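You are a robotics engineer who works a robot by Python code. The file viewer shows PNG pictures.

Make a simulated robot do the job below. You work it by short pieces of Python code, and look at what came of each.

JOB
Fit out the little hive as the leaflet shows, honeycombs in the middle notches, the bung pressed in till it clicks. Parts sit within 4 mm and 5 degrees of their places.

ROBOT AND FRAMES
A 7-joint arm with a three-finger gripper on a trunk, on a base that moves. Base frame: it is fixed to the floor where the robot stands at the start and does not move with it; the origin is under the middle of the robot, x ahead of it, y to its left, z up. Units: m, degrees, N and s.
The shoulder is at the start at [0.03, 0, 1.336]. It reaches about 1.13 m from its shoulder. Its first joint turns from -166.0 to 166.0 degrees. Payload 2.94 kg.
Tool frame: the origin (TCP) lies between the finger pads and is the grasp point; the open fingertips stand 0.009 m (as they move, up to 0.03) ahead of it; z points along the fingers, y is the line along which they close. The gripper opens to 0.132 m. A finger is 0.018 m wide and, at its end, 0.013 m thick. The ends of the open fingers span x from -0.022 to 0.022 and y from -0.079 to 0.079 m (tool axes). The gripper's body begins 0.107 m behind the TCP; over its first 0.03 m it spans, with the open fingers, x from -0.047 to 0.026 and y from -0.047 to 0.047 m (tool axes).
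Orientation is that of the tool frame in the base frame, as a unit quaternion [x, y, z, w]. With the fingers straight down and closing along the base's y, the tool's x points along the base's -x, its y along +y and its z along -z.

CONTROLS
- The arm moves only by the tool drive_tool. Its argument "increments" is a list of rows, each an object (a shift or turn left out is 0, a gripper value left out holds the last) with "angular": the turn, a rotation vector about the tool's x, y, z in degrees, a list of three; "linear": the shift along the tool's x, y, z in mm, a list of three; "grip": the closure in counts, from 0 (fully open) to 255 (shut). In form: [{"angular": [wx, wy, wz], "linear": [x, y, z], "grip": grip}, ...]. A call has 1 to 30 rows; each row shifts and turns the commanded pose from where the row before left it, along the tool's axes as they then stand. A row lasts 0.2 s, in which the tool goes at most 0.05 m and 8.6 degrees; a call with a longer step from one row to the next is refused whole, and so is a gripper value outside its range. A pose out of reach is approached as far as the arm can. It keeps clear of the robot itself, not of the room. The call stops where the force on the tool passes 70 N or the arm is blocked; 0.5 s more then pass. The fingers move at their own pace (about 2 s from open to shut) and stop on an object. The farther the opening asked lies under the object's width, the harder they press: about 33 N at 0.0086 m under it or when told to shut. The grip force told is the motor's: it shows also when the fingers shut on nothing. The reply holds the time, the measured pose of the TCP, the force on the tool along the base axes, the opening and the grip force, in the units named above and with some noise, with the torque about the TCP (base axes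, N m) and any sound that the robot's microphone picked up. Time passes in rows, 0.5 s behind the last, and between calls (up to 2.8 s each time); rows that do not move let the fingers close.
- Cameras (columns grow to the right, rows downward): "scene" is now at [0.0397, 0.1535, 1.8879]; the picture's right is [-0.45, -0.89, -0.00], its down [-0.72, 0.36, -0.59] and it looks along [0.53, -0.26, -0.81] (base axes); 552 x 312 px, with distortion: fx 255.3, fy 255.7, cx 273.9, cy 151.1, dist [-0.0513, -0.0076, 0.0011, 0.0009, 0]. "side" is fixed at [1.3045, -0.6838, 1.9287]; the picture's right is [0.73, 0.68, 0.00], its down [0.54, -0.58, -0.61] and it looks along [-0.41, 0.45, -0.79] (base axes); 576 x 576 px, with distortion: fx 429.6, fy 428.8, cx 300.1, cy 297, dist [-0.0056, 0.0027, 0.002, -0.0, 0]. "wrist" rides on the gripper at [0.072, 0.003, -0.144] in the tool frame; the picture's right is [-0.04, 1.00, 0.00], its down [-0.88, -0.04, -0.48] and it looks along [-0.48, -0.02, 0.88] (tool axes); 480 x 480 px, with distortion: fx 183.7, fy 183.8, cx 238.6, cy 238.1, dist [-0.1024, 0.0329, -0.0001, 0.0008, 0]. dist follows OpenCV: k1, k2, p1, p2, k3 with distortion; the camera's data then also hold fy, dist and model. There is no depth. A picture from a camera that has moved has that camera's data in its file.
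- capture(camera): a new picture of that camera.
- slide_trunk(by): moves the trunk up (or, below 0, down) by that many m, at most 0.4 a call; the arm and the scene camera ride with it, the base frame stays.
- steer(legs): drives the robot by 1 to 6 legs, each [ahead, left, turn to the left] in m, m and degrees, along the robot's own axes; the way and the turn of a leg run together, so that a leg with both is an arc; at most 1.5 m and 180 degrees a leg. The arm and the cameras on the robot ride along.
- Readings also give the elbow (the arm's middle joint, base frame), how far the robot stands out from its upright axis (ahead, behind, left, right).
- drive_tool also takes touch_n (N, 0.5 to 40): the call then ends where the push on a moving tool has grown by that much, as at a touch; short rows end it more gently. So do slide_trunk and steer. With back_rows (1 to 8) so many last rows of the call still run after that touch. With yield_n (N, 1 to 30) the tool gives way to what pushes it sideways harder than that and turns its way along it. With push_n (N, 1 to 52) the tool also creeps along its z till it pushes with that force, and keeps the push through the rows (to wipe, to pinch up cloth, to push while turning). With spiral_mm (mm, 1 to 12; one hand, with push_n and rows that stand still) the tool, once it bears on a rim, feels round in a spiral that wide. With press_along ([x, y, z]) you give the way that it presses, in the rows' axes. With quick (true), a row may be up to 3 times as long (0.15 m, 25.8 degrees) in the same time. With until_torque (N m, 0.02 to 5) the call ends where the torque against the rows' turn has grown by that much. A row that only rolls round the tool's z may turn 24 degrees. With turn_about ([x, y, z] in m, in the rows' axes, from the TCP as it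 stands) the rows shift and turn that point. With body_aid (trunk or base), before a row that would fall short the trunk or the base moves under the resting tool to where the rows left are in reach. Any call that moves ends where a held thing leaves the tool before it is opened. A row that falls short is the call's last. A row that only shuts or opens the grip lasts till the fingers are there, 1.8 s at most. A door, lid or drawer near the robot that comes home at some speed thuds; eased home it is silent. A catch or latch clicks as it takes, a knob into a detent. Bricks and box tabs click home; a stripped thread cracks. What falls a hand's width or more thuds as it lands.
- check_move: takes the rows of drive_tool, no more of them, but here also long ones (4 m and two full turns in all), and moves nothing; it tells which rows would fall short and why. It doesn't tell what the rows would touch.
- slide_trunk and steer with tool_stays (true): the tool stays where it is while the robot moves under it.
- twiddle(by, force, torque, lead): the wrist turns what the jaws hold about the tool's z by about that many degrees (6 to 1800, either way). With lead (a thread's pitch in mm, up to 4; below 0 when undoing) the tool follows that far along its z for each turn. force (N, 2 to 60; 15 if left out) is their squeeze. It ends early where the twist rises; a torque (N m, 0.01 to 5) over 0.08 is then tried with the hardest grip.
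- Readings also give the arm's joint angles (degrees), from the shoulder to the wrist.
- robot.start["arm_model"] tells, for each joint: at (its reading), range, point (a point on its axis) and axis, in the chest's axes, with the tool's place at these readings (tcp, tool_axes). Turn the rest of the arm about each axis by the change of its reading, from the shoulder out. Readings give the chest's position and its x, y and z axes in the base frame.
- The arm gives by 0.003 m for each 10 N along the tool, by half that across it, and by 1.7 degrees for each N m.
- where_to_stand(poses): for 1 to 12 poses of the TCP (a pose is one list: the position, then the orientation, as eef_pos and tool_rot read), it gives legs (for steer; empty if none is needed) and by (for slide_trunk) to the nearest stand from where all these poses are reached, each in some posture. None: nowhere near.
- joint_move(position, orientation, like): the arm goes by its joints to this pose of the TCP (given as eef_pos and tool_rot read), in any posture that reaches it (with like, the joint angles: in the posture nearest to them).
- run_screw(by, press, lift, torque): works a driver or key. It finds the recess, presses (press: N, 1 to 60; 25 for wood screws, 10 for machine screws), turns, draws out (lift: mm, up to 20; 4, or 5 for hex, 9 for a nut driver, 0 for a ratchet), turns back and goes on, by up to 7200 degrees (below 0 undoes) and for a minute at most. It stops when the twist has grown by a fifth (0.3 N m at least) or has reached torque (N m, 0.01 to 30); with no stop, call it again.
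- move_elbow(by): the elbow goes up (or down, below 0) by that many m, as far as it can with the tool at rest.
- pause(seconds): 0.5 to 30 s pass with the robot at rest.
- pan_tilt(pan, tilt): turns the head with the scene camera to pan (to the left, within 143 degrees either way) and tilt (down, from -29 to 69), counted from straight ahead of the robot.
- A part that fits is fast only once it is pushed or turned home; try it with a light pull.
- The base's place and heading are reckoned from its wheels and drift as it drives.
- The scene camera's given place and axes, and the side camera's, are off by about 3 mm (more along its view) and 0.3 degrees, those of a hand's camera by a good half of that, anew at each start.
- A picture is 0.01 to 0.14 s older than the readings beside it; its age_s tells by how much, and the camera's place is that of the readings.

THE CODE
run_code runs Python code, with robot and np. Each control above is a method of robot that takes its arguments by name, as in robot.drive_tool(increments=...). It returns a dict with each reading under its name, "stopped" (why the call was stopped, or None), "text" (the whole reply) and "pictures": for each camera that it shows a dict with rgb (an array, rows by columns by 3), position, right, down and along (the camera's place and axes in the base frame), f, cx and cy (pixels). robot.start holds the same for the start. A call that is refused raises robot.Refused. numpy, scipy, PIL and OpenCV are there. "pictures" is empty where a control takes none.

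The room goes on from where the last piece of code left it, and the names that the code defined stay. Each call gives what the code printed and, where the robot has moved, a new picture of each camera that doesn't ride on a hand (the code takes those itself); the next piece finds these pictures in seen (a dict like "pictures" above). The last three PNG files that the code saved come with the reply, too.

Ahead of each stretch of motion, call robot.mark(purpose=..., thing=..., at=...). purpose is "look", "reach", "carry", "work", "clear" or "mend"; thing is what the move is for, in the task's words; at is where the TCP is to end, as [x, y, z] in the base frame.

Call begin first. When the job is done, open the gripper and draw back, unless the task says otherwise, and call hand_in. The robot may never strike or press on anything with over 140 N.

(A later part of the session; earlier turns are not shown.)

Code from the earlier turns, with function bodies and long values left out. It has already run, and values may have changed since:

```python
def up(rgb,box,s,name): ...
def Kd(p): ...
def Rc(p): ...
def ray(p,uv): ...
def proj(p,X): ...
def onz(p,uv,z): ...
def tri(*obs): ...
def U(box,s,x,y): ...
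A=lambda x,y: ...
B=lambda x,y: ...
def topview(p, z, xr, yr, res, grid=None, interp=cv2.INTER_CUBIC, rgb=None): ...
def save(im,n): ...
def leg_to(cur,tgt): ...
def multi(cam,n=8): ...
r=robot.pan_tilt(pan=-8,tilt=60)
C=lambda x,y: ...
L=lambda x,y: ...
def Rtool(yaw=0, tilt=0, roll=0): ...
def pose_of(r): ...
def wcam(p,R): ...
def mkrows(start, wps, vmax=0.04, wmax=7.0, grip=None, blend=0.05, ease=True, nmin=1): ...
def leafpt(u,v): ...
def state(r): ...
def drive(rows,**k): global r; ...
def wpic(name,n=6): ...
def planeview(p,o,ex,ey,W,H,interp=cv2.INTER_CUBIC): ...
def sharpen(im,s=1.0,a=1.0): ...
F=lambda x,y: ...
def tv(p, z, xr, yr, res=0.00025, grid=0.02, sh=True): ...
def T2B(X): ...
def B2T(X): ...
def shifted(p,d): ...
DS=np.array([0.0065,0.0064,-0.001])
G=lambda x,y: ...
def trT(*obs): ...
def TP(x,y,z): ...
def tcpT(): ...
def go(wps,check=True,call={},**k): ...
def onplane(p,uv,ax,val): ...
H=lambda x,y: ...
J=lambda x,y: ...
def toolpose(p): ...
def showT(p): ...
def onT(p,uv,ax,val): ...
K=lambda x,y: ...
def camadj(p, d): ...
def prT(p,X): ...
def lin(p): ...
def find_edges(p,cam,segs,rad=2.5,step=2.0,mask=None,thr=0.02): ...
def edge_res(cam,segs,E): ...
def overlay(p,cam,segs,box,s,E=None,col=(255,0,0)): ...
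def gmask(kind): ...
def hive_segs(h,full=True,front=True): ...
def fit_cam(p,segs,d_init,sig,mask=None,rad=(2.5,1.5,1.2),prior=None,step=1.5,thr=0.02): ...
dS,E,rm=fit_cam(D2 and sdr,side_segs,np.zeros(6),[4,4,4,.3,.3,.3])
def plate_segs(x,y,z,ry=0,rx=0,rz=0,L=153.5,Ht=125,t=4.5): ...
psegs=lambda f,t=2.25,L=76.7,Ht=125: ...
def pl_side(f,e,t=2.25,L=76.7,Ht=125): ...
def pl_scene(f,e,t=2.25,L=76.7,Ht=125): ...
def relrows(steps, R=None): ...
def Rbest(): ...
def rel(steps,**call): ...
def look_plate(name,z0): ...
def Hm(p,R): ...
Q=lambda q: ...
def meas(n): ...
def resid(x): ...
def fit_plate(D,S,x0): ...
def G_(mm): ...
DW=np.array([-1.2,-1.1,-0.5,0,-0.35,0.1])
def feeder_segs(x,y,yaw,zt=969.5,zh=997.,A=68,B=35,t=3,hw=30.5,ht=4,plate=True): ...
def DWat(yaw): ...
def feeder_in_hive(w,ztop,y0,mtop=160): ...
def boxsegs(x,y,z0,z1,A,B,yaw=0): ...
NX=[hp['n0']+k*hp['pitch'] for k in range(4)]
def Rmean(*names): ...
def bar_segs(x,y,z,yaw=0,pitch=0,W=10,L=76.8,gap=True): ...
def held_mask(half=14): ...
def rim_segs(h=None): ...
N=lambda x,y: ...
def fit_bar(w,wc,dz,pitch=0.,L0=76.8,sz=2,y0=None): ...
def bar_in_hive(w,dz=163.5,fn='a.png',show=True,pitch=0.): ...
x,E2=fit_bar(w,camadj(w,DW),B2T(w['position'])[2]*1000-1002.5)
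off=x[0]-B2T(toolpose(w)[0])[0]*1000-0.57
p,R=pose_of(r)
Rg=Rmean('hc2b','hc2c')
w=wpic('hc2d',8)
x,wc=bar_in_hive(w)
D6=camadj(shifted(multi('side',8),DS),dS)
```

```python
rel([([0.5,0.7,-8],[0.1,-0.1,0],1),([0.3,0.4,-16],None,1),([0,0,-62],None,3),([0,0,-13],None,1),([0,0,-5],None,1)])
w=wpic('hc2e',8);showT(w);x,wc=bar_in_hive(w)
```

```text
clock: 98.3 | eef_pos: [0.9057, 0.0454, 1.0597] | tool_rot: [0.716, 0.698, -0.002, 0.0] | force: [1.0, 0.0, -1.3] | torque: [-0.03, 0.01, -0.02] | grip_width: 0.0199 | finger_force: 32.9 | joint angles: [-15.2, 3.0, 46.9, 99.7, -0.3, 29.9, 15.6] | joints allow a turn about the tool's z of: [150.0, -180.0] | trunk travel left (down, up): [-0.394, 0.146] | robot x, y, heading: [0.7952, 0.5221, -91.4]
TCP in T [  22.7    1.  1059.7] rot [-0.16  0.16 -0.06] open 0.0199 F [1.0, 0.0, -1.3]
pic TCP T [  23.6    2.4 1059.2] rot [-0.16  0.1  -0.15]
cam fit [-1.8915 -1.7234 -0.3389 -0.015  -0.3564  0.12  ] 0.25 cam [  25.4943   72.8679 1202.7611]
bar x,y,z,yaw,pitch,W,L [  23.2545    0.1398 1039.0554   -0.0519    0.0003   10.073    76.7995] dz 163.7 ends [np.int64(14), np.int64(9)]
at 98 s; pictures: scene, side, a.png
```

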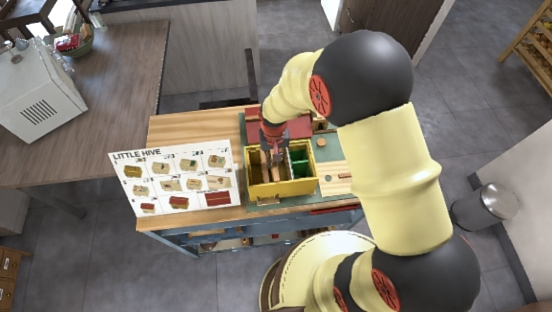

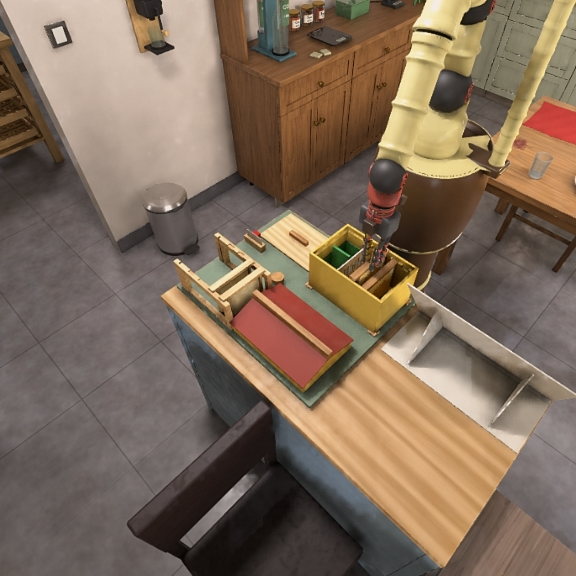

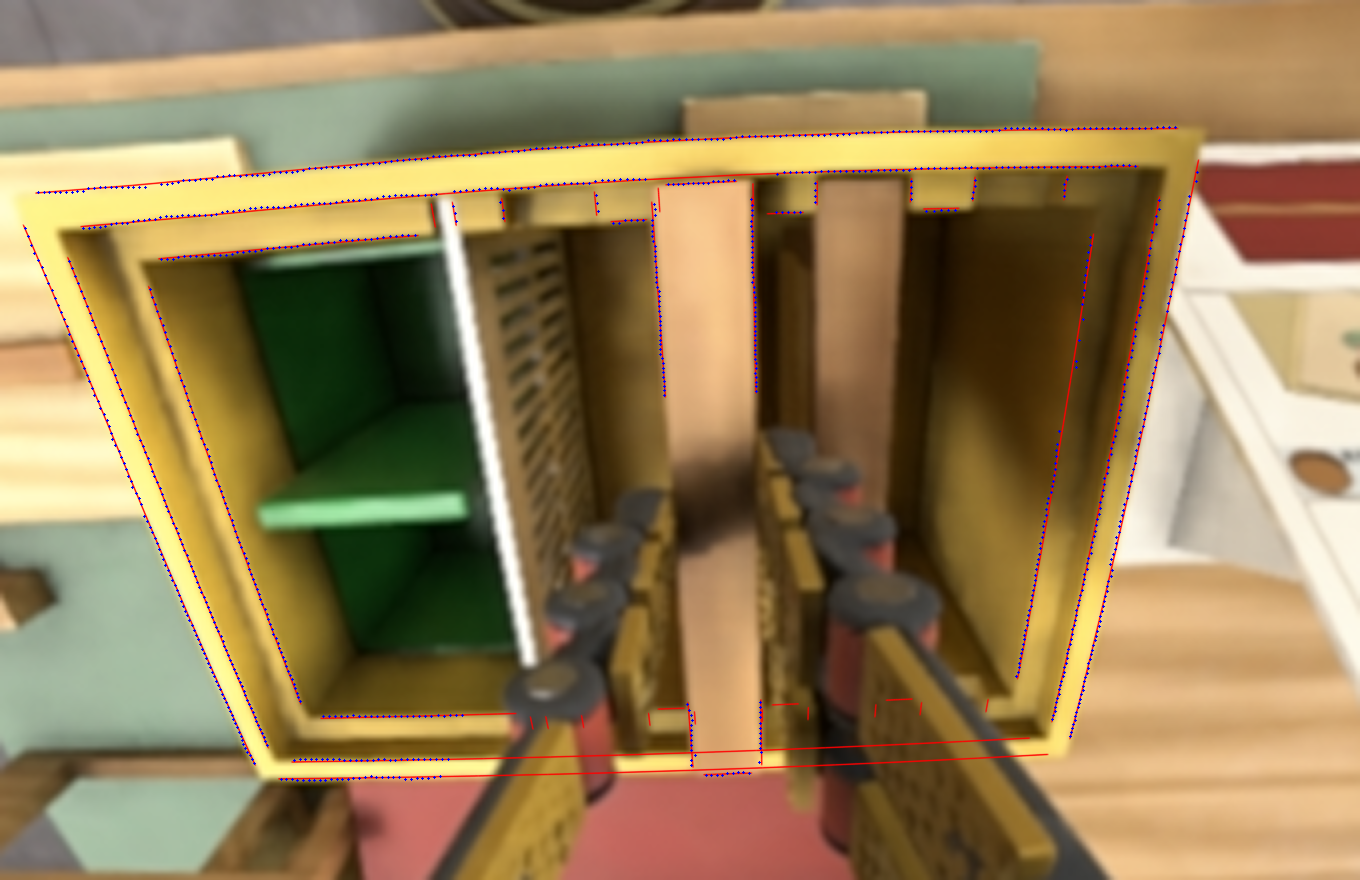

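```python
rel([([0.6,0,-2],None,1),([0,0,-6],None,2),([0,0,-6],None,2),([0,0,-18],None,10)],touch_n=3)
w=wpic('hc2f',8);showT(w);x,wc=bar_in_hive(w)
save(tv(wc,1.0148,(-0.06,0.14),(-0.1,0.1),0.00017),'b.png')
```

```text
clock: 100.9 | eef_pos: [0.9082, 0.046, 1.0371] | tool_rot: [0.716, 0.698, -0.002, 0.0] | force: [-0.7, -0.5, -2.1] | torque: [-0.02, 0.03, -0.03] | grip_width: 0.0199 | finger_force: 32.7 | joint angles: [-15.5, 4.6, 48.0, 98.9, -0.4, 28.0, 16.0] | joints allow a turn about the tool's z of: [150.0, -180.0] | trunk travel left (down, up): [-0.39, 0.15] | robot x, y, heading: [0.7952, 0.5221, -91.4] | stopped in row 11: the force on the tool changed by as much as was asked; the commanded pose now lies on the row's line, as far along as the tool got
TCP in T [  25.2    1.6 1037.1] rot [-0.16  0.16 -0.06] open 0.0199 F [-0.7, -0.5, -2.1]
pic TCP T [  24.2    2.7 1038.5] rot [-0.23  0.24 -0.03]
cam fit [-0.9167 -1.3712 -1.2832  0.0006 -0.3597  0.1043] 0.27 cam [  27.259    73.6396 1181.0168]
bar x,y,z,yaw,pitch,W,L [  24.7593    1.9763 1018.5457   -0.0213   -0.       10.0266   76.8011] dz 162.5 ends [np.int64(14), np.int64(9)]
at 101 s; pictures: scene, side, a.png, b.png
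```

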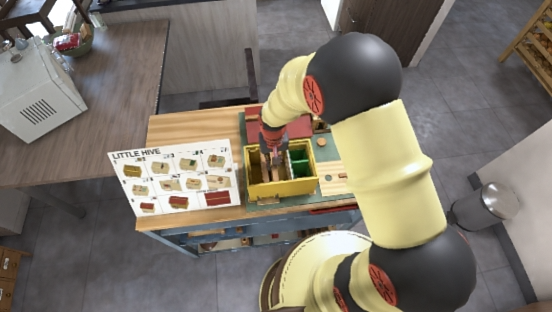

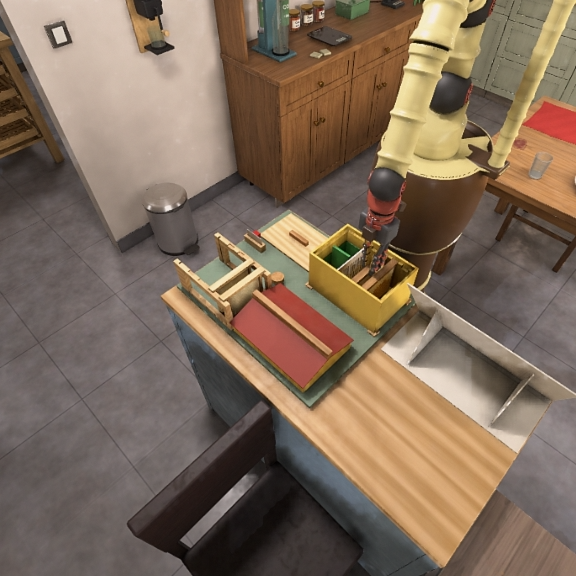

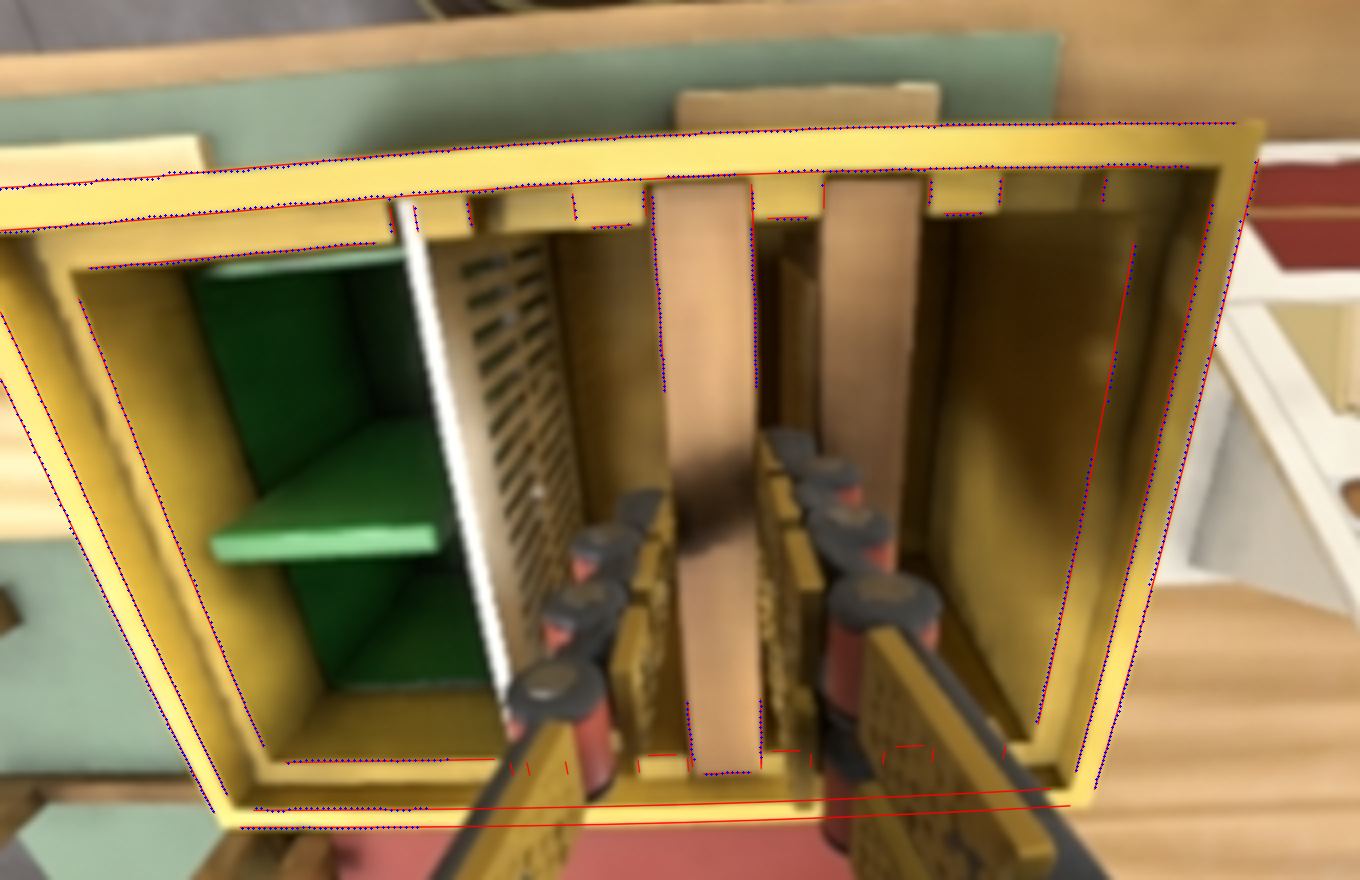

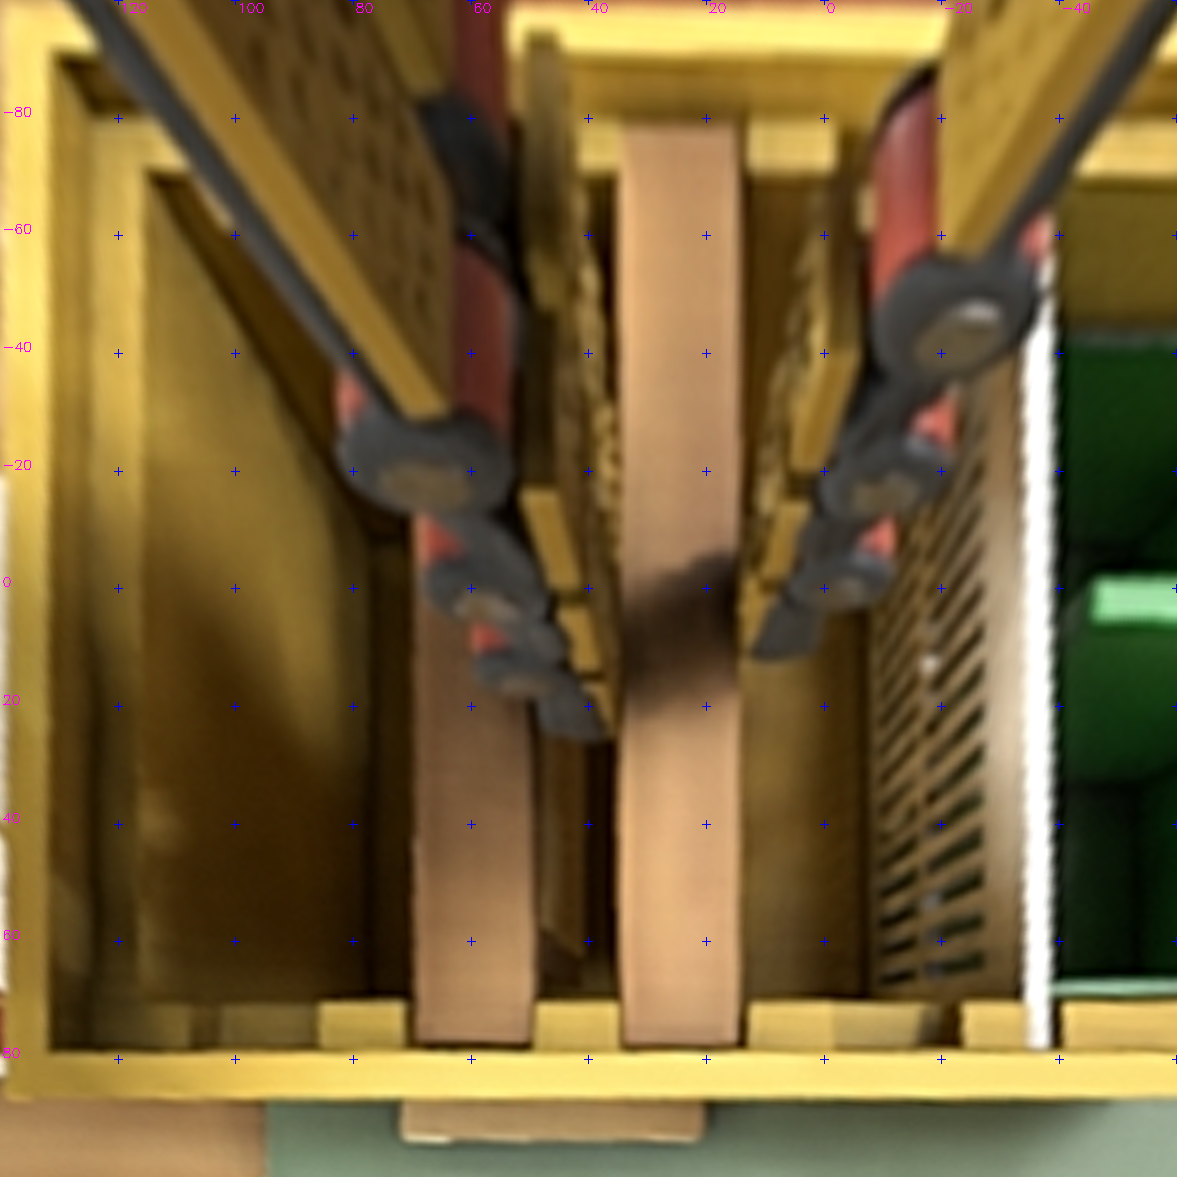

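```python
rel([([-0.8,-1.0,-0.5],None,1),([0,0,-8],None,8)],touch_n=3)
w=wpic('hc2g',8);showT(w);x,wc=bar_in_hive(w,show=False)
save(tv(wc,1.0148,(-0.06,0.14),(-0.1,0.1),0.00017),'b.png')
```

```text
clock: 102.4 | eef_pos: [0.9082, 0.0439, 1.0345] | tool_rot: [0.716, 0.698, -0.001, 0.0] | force: [0.8, -0.4, -1.6] | torque: [0.02, -0.03, -0.01] | grip_width: 0.0199 | finger_force: 32.4 | joint angles: [-15.3, 5.0, 48.1, 98.6, -0.3, 27.9, 15.7] | joints allow a turn about the tool's z of: [150.0, -180.0] | trunk travel left (down, up): [-0.39, 0.15] | robot x, y, heading: [0.7952, 0.5221, -91.4] | stopped in row 5: the force on the tool changed by as much as was asked; the commanded pose now lies on the row's line, as far along as the tool got
TCP in T [  25.2   -0.5 1034.5] rot [-0.08  0.08 -0.06] open 0.0199 F [0.8, -0.4, -1.6]
pic TCP T [  24.3    0.8 1035.8] rot [-0.09  0.12 -0.07]
cam fit [-1.2563 -0.8023 -1.1296 -0.0738 -0.2765  0.0725] 0.28 cam [  26.7732   72.0043 1178.6704]
bar x,y,z,yaw,pitch,W,L [  24.3048    1.7683 1017.0535   -0.1019    0.        9.9805   76.8019] dz 161.6 ends [np.int64(14), np.int64(9)]
at 102 s; pictures: scene, side, b.png
```

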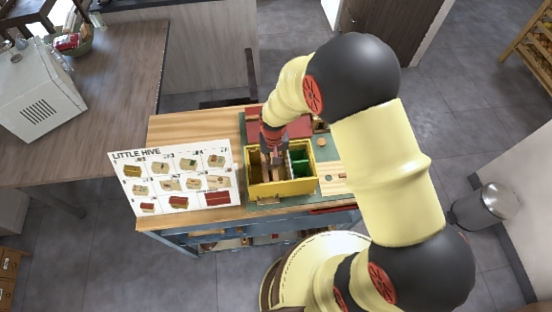

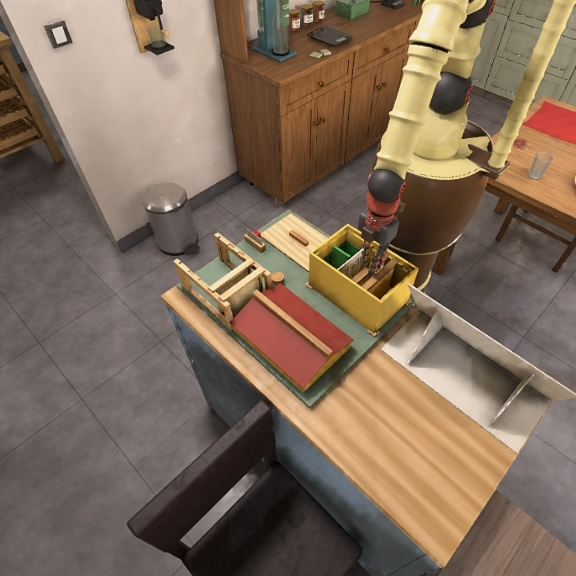

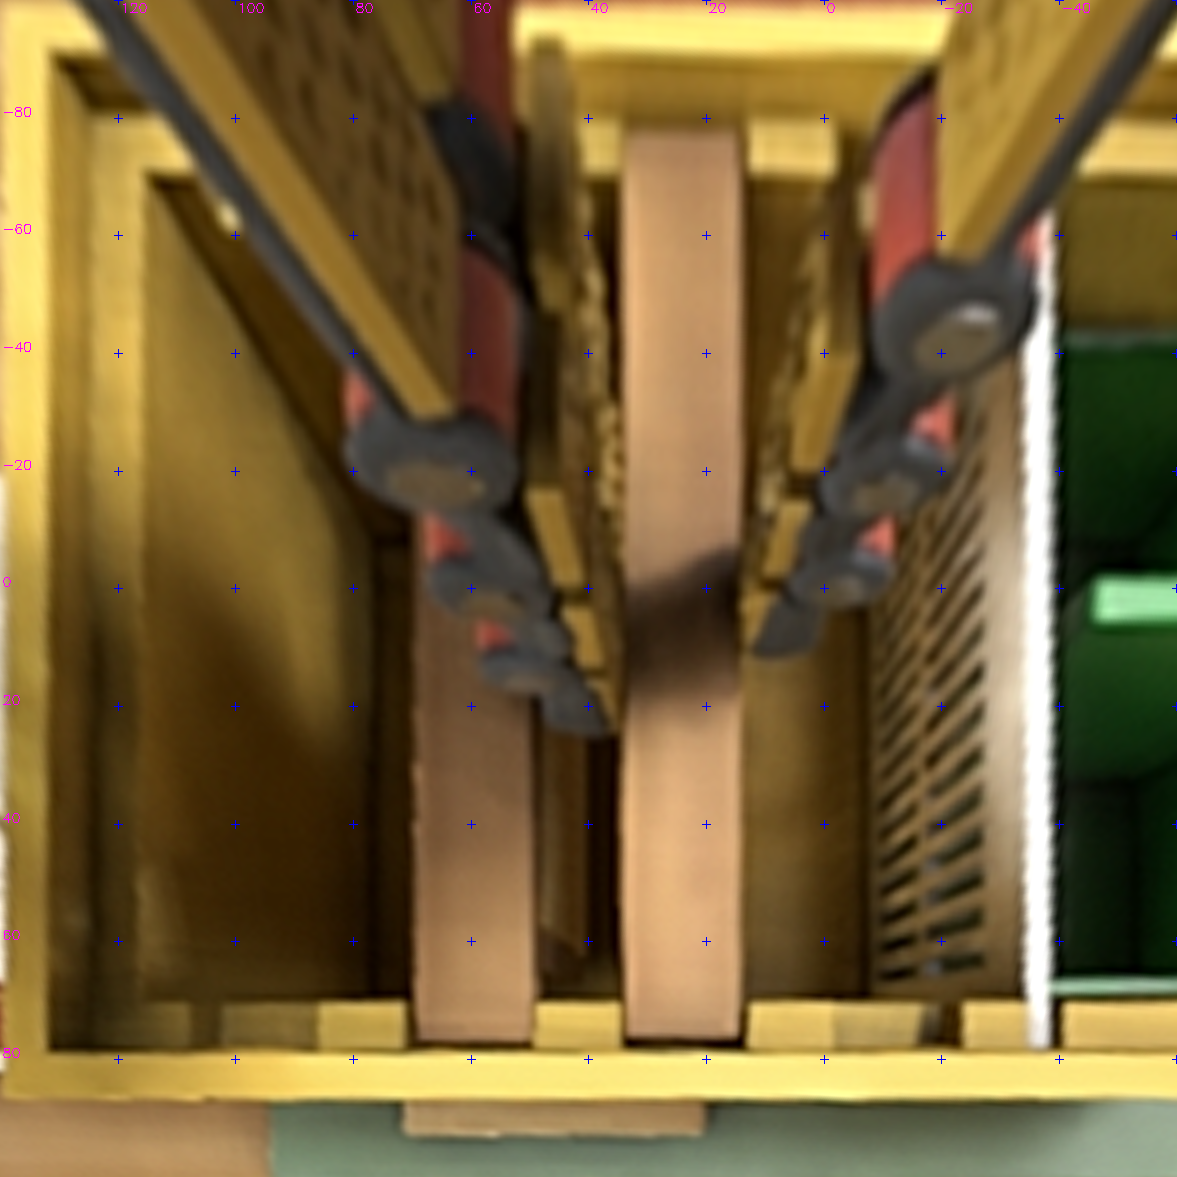

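```python
robot.mark(purpose='clear',thing='second honeycomb',at=[float(v) for v in TP(24,0,1090)])
drive([{'grip':210}]);tcpT()
w=wpic('hc2h',8);x,wc=bar_in_hive(w,show=False)
save(tv(wc,1.0148,(-0.06,0.14),(-0.1,0.1),0.00017),'b.png')
```

```text
clock: 103.4 | eef_pos: [0.9066, 0.0451, 1.0353] | tool_rot: [0.716, 0.698, -0.002, -0.001] | force: [0.8, 0.0, -0.1] | mean force: [-0.3, -0.03, -0.68] | torque: [0.01, 0.0, -0.03] | grip_width: 0.0235 | finger_force: 0.0 | joint angles: [-15.3, 5.1, 48.1, 98.6, -0.3, 28.0, 15.7] | joints allow a turn about the tool's z of: [150.0, -180.0] | trunk travel left (down, up): [-0.39, 0.15] | robot x, y, heading: [0.7952, 0.5221, -91.4]
TCP in T [  23.6    0.7 1035.3] rot [-0.08  0.24 -0.06] open 0.0235 F [0.8, 0.0, -0.1]
cam fit [-1.3292 -0.708  -0.848  -0.0851 -0.2861  0.0888] 0.27 cam [  26.2005   72.0864 1178.652 ]
bar x,y,z,yaw,pitch,W,L [  23.3993    1.8602 1016.8167   -0.0038   -0.0001    9.9134   76.802 ] dz 161.8 ends [np.int64(14), np.int64(9)]
at 103 s; pictures: scene, side, b.png
```

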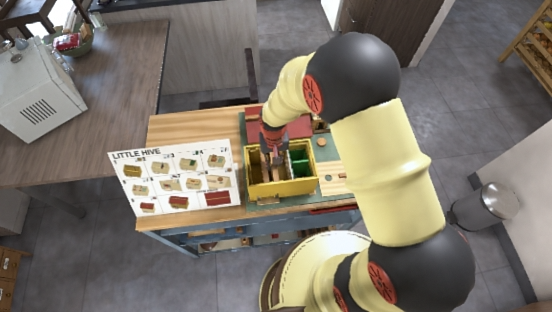

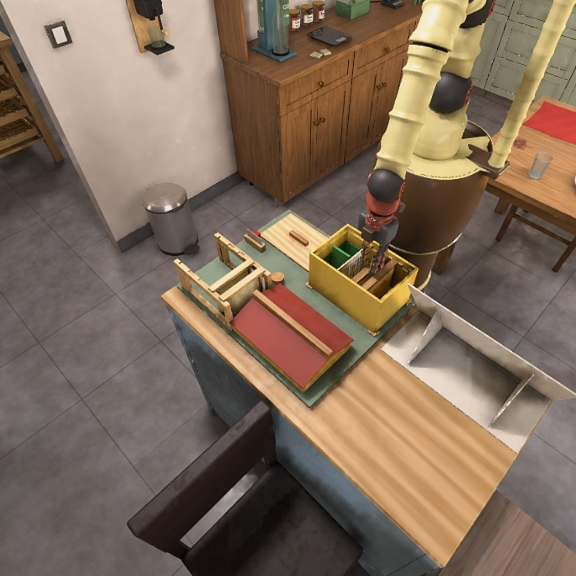

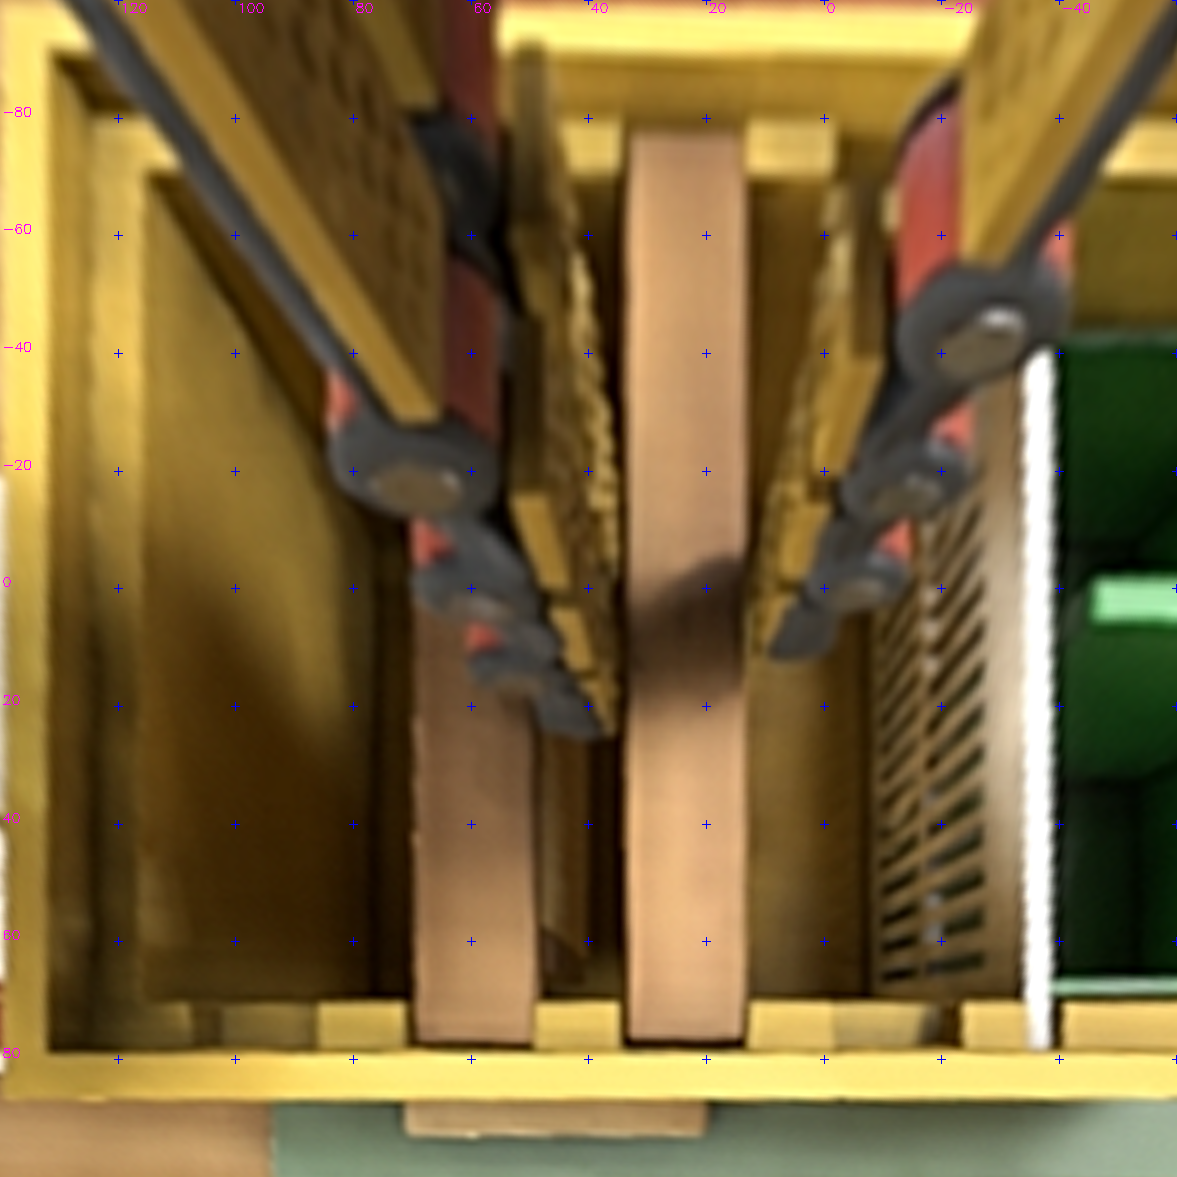

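```python
robot.mark(purpose='reach',thing='first pale frame',at=[float(v) for v in TP(-247,-279,1023)])
p,R=pose_of(r)
go([(p+[0,0,0.025],R),(p+[0,0,0.06],R),(TP(-246.5,-279,1052),Rtool(0))],blend=[0,0.02],grip=(G_(32),4))
def bar_in_rack(name,fn='a.png',ztop=1002.5):
    w=wpic(name,8);showT(w);wc=camadj(w,DW)
    x,E2=fit_bar(w,wc,B2T(w['position'])[2]*1000-ztop)
    off=x[:2]-B2T(toolpose(w)[0])[:2]*1000-[0.57,-0.8];print('offset to go',off)
    if fn:save(overlay(w,wc,bar_segs(*x),(160,110,340,300),6,E2),fn)
    return off
off=bar_in_rack('p1a')
```

```text
clock: 107.3 | eef_pos: [0.6331, -0.2294, 1.0505] | tool_rot: [0.716, 0.698, 0.002, -0.001] | force: [0.0, 0.0, -0.7] | torque: [-0.02, -0.01, 0.0] | grip_width: 0.0323 | finger_force: 0.1 | joint angles: [11.6, 42.5, 27.8, 56.2, 0.2, 53.4, -11.5] | joints allow a turn about the tool's z of: [180.0, -160.0] | trunk travel left (down, up): [-0.398, 0.142] | robot x, y, heading: [0.7952, 0.5221, -91.4]
TCP in T [-243.1 -280.4 1050.5] rot [ 0.24 -0.08 -0.06] open 0.0323 F [0.0, 0.0, -0.7]
pic TCP T [-243.6 -279.8 1051.4] rot [ 0.37 -0.21 -0.04]
bar x,y,z,yaw,pitch,W,L [-246.8555 -279.0089 1003.698     0.0134    0.0001   10.0346   76.8018] dz 191.8 ends [np.int64(12), np.int64(9)]
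offset to go [-3.7805  1.5515]
at 107 s; pictures: scene, side, a.png
```

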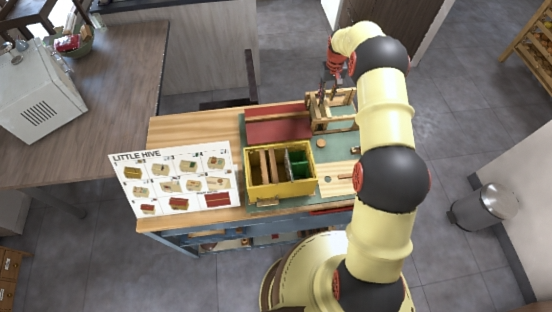

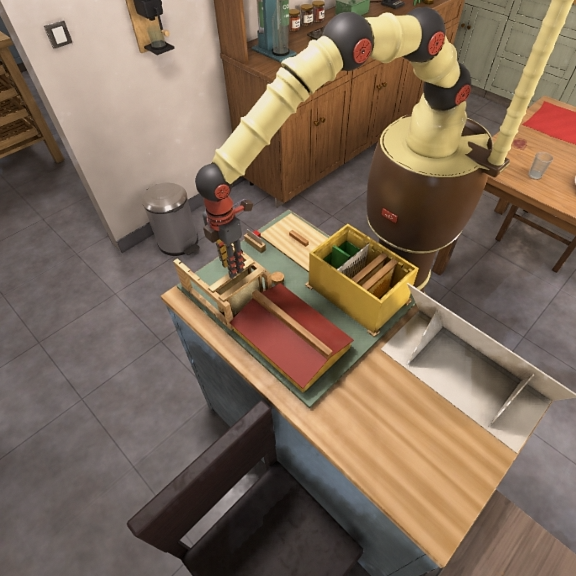

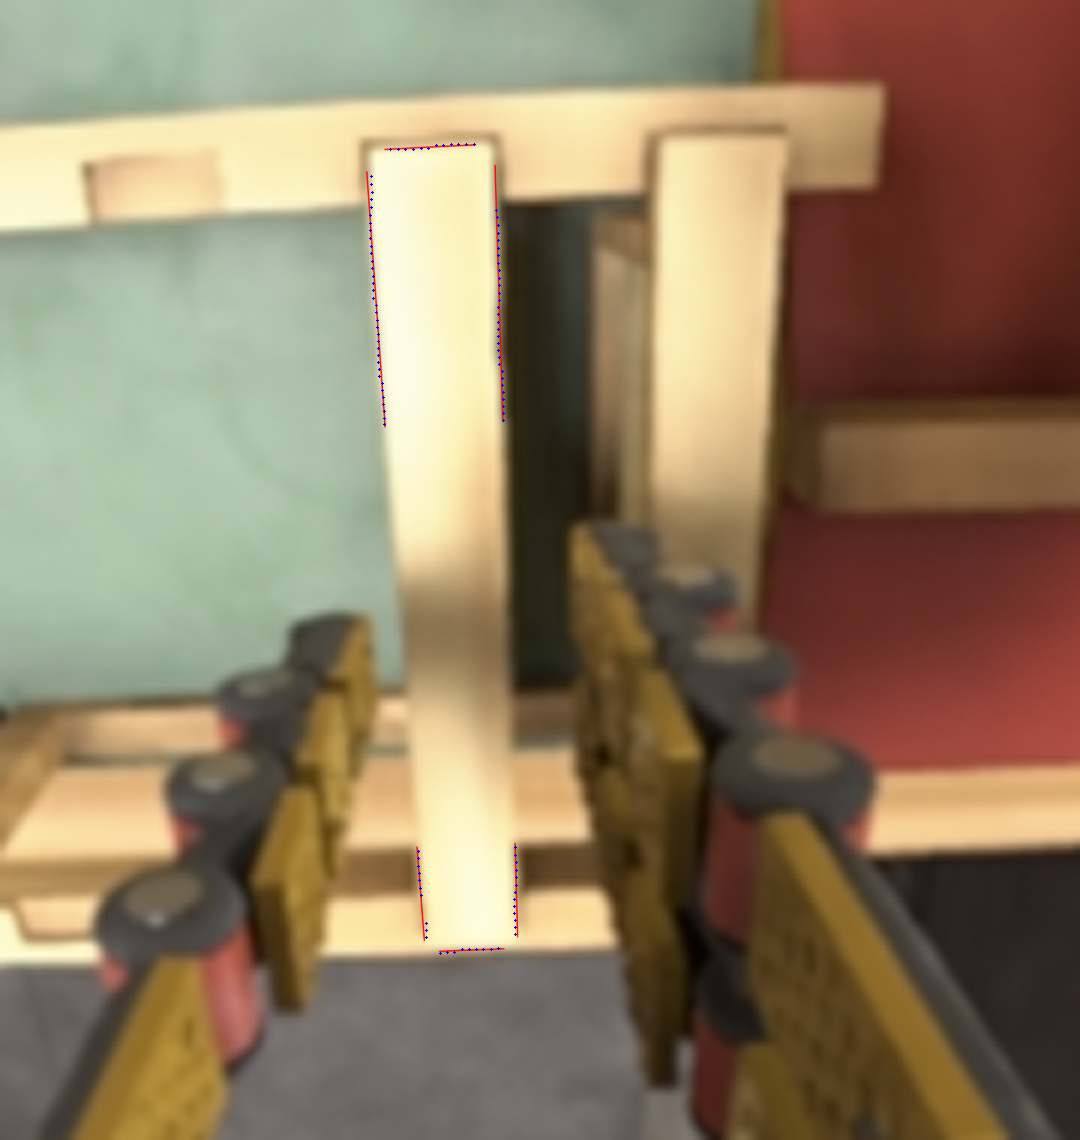

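```python
rel([([-4.5,0.8,-14],[-0.15,0.1,0],2),([0,0,-13.7],None,2)])
off=bar_in_rack('p1b',None);assert abs(off[0])<2
drive([{'grip':G_(10)}]);tcpT();assert 0.018<r['grip_width']<0.022
off=bar_in_rack('p1c')
```

```text
clock: 108.7 | eef_pos: [0.6268, -0.2281, 1.0238] | tool_rot: [0.716, 0.698, 0.002, -0.001] | force: [-0.2, -0.1, 1.3] | torque: [-0.02, -0.01, 0.0] | grip_width: 0.0323 | finger_force: 0.0 | joint angles: [12.0, 44.6, 28.3, 55.4, 0.2, 51.5, -12.0] | joints allow a turn about the tool's z of: [180.0, -160.0] | trunk travel left (down, up): [-0.398, 0.142] | robot x, y, heading: [0.7952, 0.5221, -91.4]
TCP in T [-249.5 -279.3 1023.8] rot [ 0.24 -0.08 -0.06] open 0.0323 F [-0.2, -0.1, 1.3]
pic TCP T [-250.5 -278.4 1023.8] rot [ 0.33 -0.13 -0.07]
bar x,y,z,yaw,pitch,W,L [-248.891  -278.8412 1003.475    -0.105     0.0004   10.0203   76.8015] dz 164.4 ends [np.int64(14), np.int64(9)]
offset to go [1.0596 0.3685]
clock: 109.9 | eef_pos: [0.6267, -0.2282, 1.024] | tool_rot: [0.716, 0.698, 0.003, 0.0] | force: [0.8, 0.1, 0.2] | mean force: [0.09, -0.04, 0.07] | torque: [-0.02, 0.01, 0.04] | grip_width: 0.0202 | finger_force: 33.3 | joint angles: [12.0, 44.7, 28.3, 55.3, 0.2, 51.6, -12.0] | joints allow a turn about the tool's z of: [180.0, -160.0] | trunk travel left (down, up): [-0.398, 0.142] | robot x, y, heading: [0.7952, 0.5221, -91.4]
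TCP in T [-249.5 -279.4 1024. ] rot [ 0.24 -0.25 -0.06] open 0.0202 F [0.8, 0.1, 0.2]
pic TCP T [-250.6 -278.5 1024.1] rot [ 0.38 -0.16 -0.05]
bar x,y,z,yaw,pitch,W,L [-250.2666 -279.1955 1003.3071   -0.0422    0.0002   10.0534   76.8013] dz 164.9 ends [np.int64(14), np.int64(9)]
offset to go [-0.2097  0.1041]
at 110 s; pictures: scene, side, a.png
```

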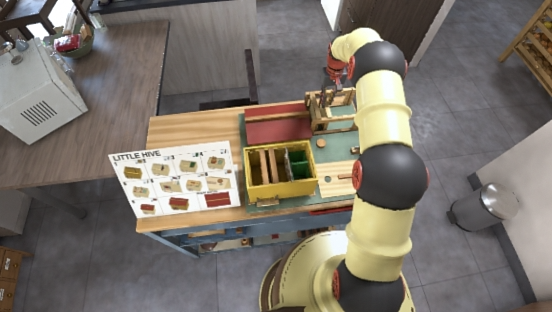

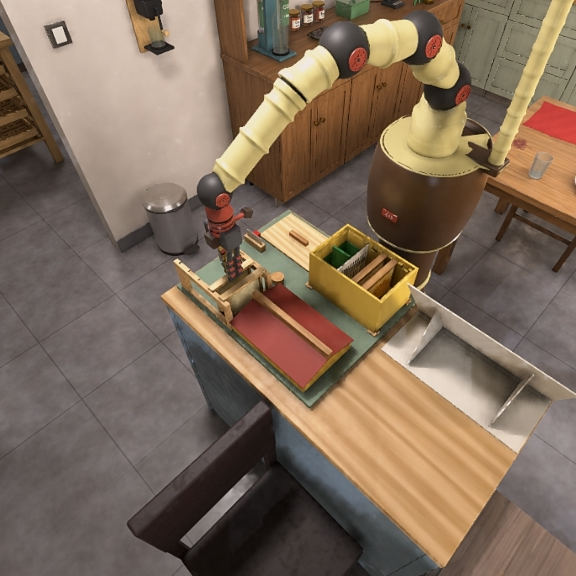

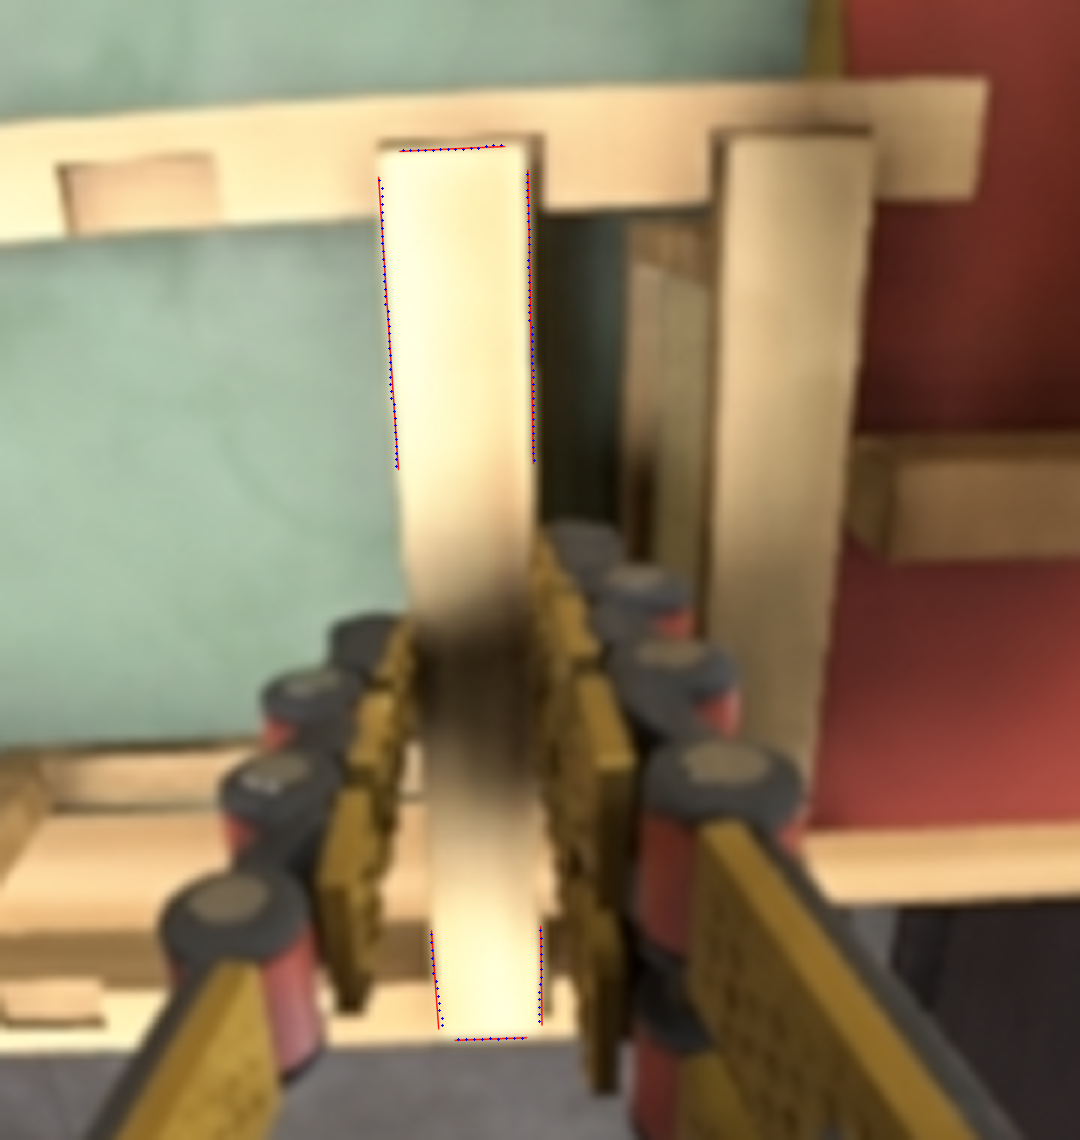

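```python
robot.mark(purpose='carry',thing='first pale frame into the outer left notch',at=[float(v) for v in TP(NX[3],0.5,1044)])
p,R=pose_of(r);Rg=Rmean('p1b','p1c')
go([(p+[0,0,0.165],Rg),(TP(NX[3]+0.5,0.5,1189),Rg),(TP(NX[3]+0.5,0.5,1170),Rg)],blend=[0.03,0.015],vmax=0.035)
w=wpic('p1d',8);showT(w);x,wc=bar_in_hive(w,dz=166)
D6=camadj(shifted(multi('side',8),DS),dS);up(sharpen(D6['rgb']),(335,210,435,320),10,'b.png')
```

```text
clock: 114.4 | eef_pos: [0.9809, 0.0476, 1.1642] | tool_rot: [0.716, 0.698, 0.002, -0.001] | force: [-0.4, 0.3, -0.7] | torque: [-0.01, 0.0, 0.0] | grip_width: 0.0202 | finger_force: 32.9 | joint angles: [-23.8, -1.2, 39.1, 99.1, 0.3, 42.9, 23.7] | joints allow a turn about the tool's z of: [140.0, -190.0] | trunk travel left (down, up): [-0.398, 0.142] | robot x, y, heading: [0.7952, 0.5221, -91.4]
TCP in T [  97.8    5.  1164.2] rot [ 0.24 -0.08 -0.06] open 0.0202 F [-0.4, 0.3, -0.7]
pic TCP T [  97.9    5.7 1165.4] rot [ 0.15 -0.04 -0.13]
cam fit [ 0.9476 -4.7563  0.9144  0.393  -0.1736  0.0017] 0.27 cam [ 102.2941   72.3429 1310.6144]
bar x,y,z,yaw,pitch,W,L [  99.7022    3.1304 1145.5755   -0.2159    0.0002   10.2084   76.8005] dz 165.0 ends [np.int64(15), np.int64(10)]
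at 114 s; pictures: scene, side, a.png, b.png
```

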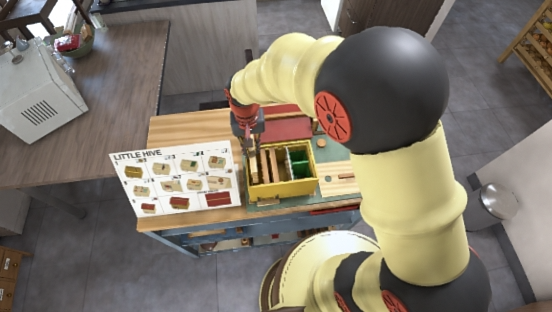

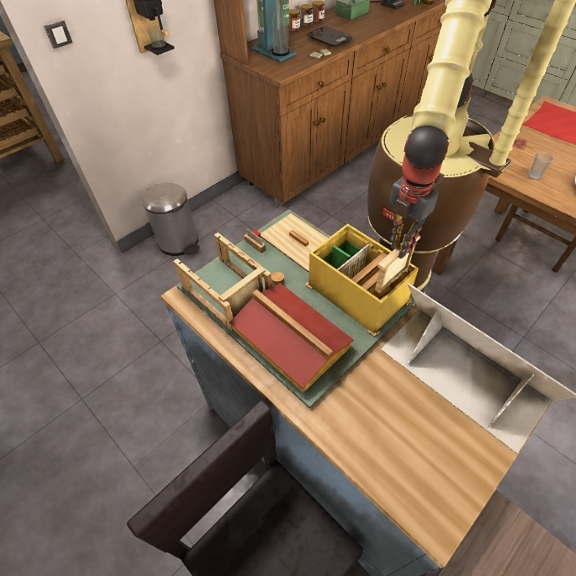

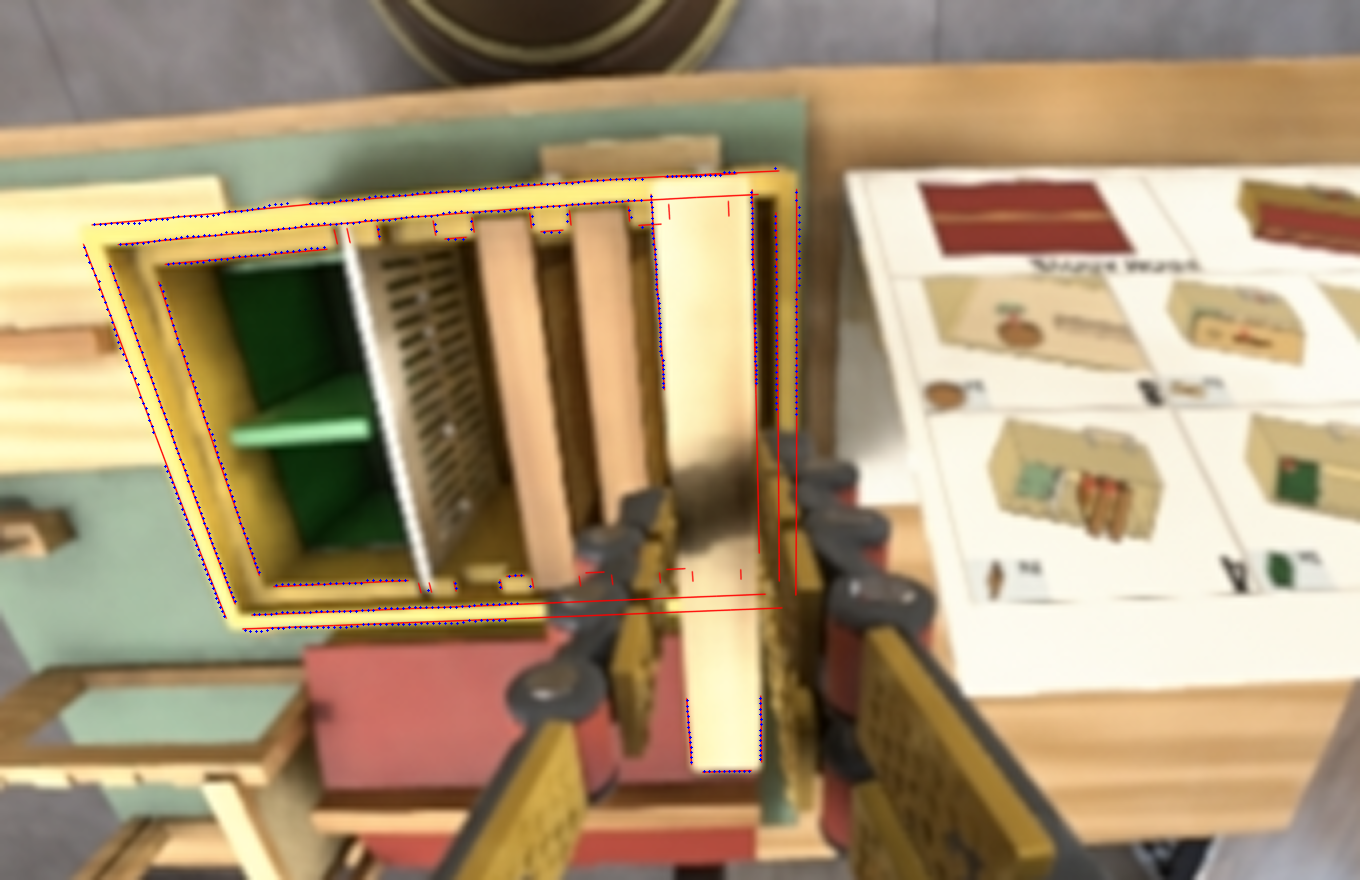

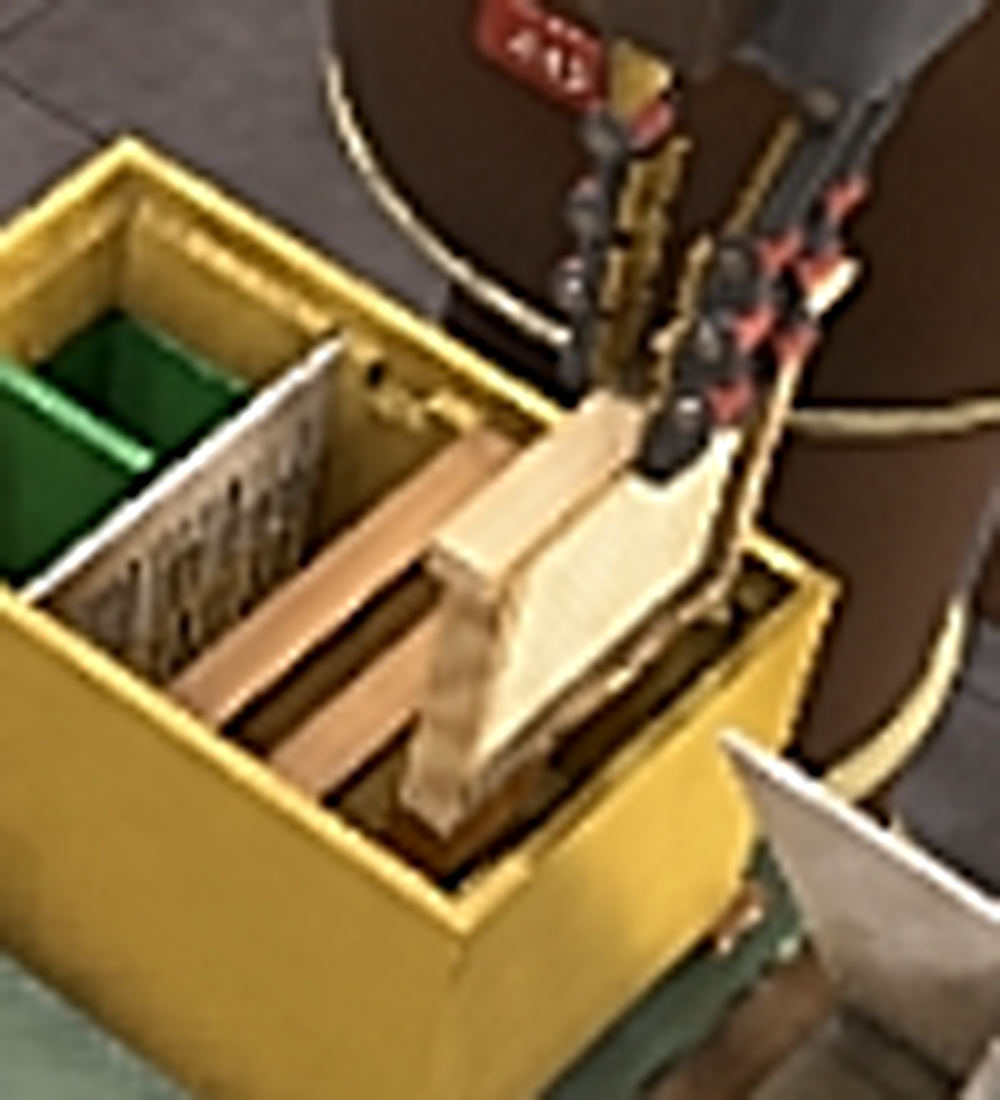

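```python
rel([([-1.2,-1.0,-6],None,1),([-0.6,-0.7,-14],None,1),([0,0,-63],None,3),([0,0,-13],None,1),([0,0,-5],None,1)])
w=wpic('p1e',8);showT(w);x,wc=bar_in_hive(w,dz=166)
```

```text
clock: 116.9 | eef_pos: [0.979, 0.0429, 1.0655] | tool_rot: [0.716, 0.698, 0.002, -0.001] | force: [0.0, 0.5, -0.3] | torque: [0.0, 0.01, 0.0] | grip_width: 0.0202 | finger_force: 32.8 | joint angles: [-23.4, 6.8, 44.6, 96.6, 0.4, 31.9, 23.2] | joints allow a turn about the tool's z of: [140.0, -190.0] | trunk travel left (down, up): [-0.398, 0.142] | robot x, y, heading: [0.7952, 0.5221, -91.4]
TCP in T [  96.     0.2 1065.5] rot [ 0.24 -0.08 -0.06] open 0.0202 F [0.0, 0.5, -0.3]
pic TCP T [  95.6    0.7 1066.1] rot [ 0.29 -0.03 -0.07]
cam fit [ 1.4813 -1.7233 -1.4358  0.0313 -0.1203  0.0822] 0.25 cam [ 100.4581   70.0163 1209.1642]
bar x,y,z,yaw,pitch,W,L [  97.8422   -0.3362 1043.7702   -0.0035    0.0003   10.2546   76.8001] dz 165.4 ends [np.int64(15), np.int64(10)]
at 117 s; pictures: scene, side, a.png
```

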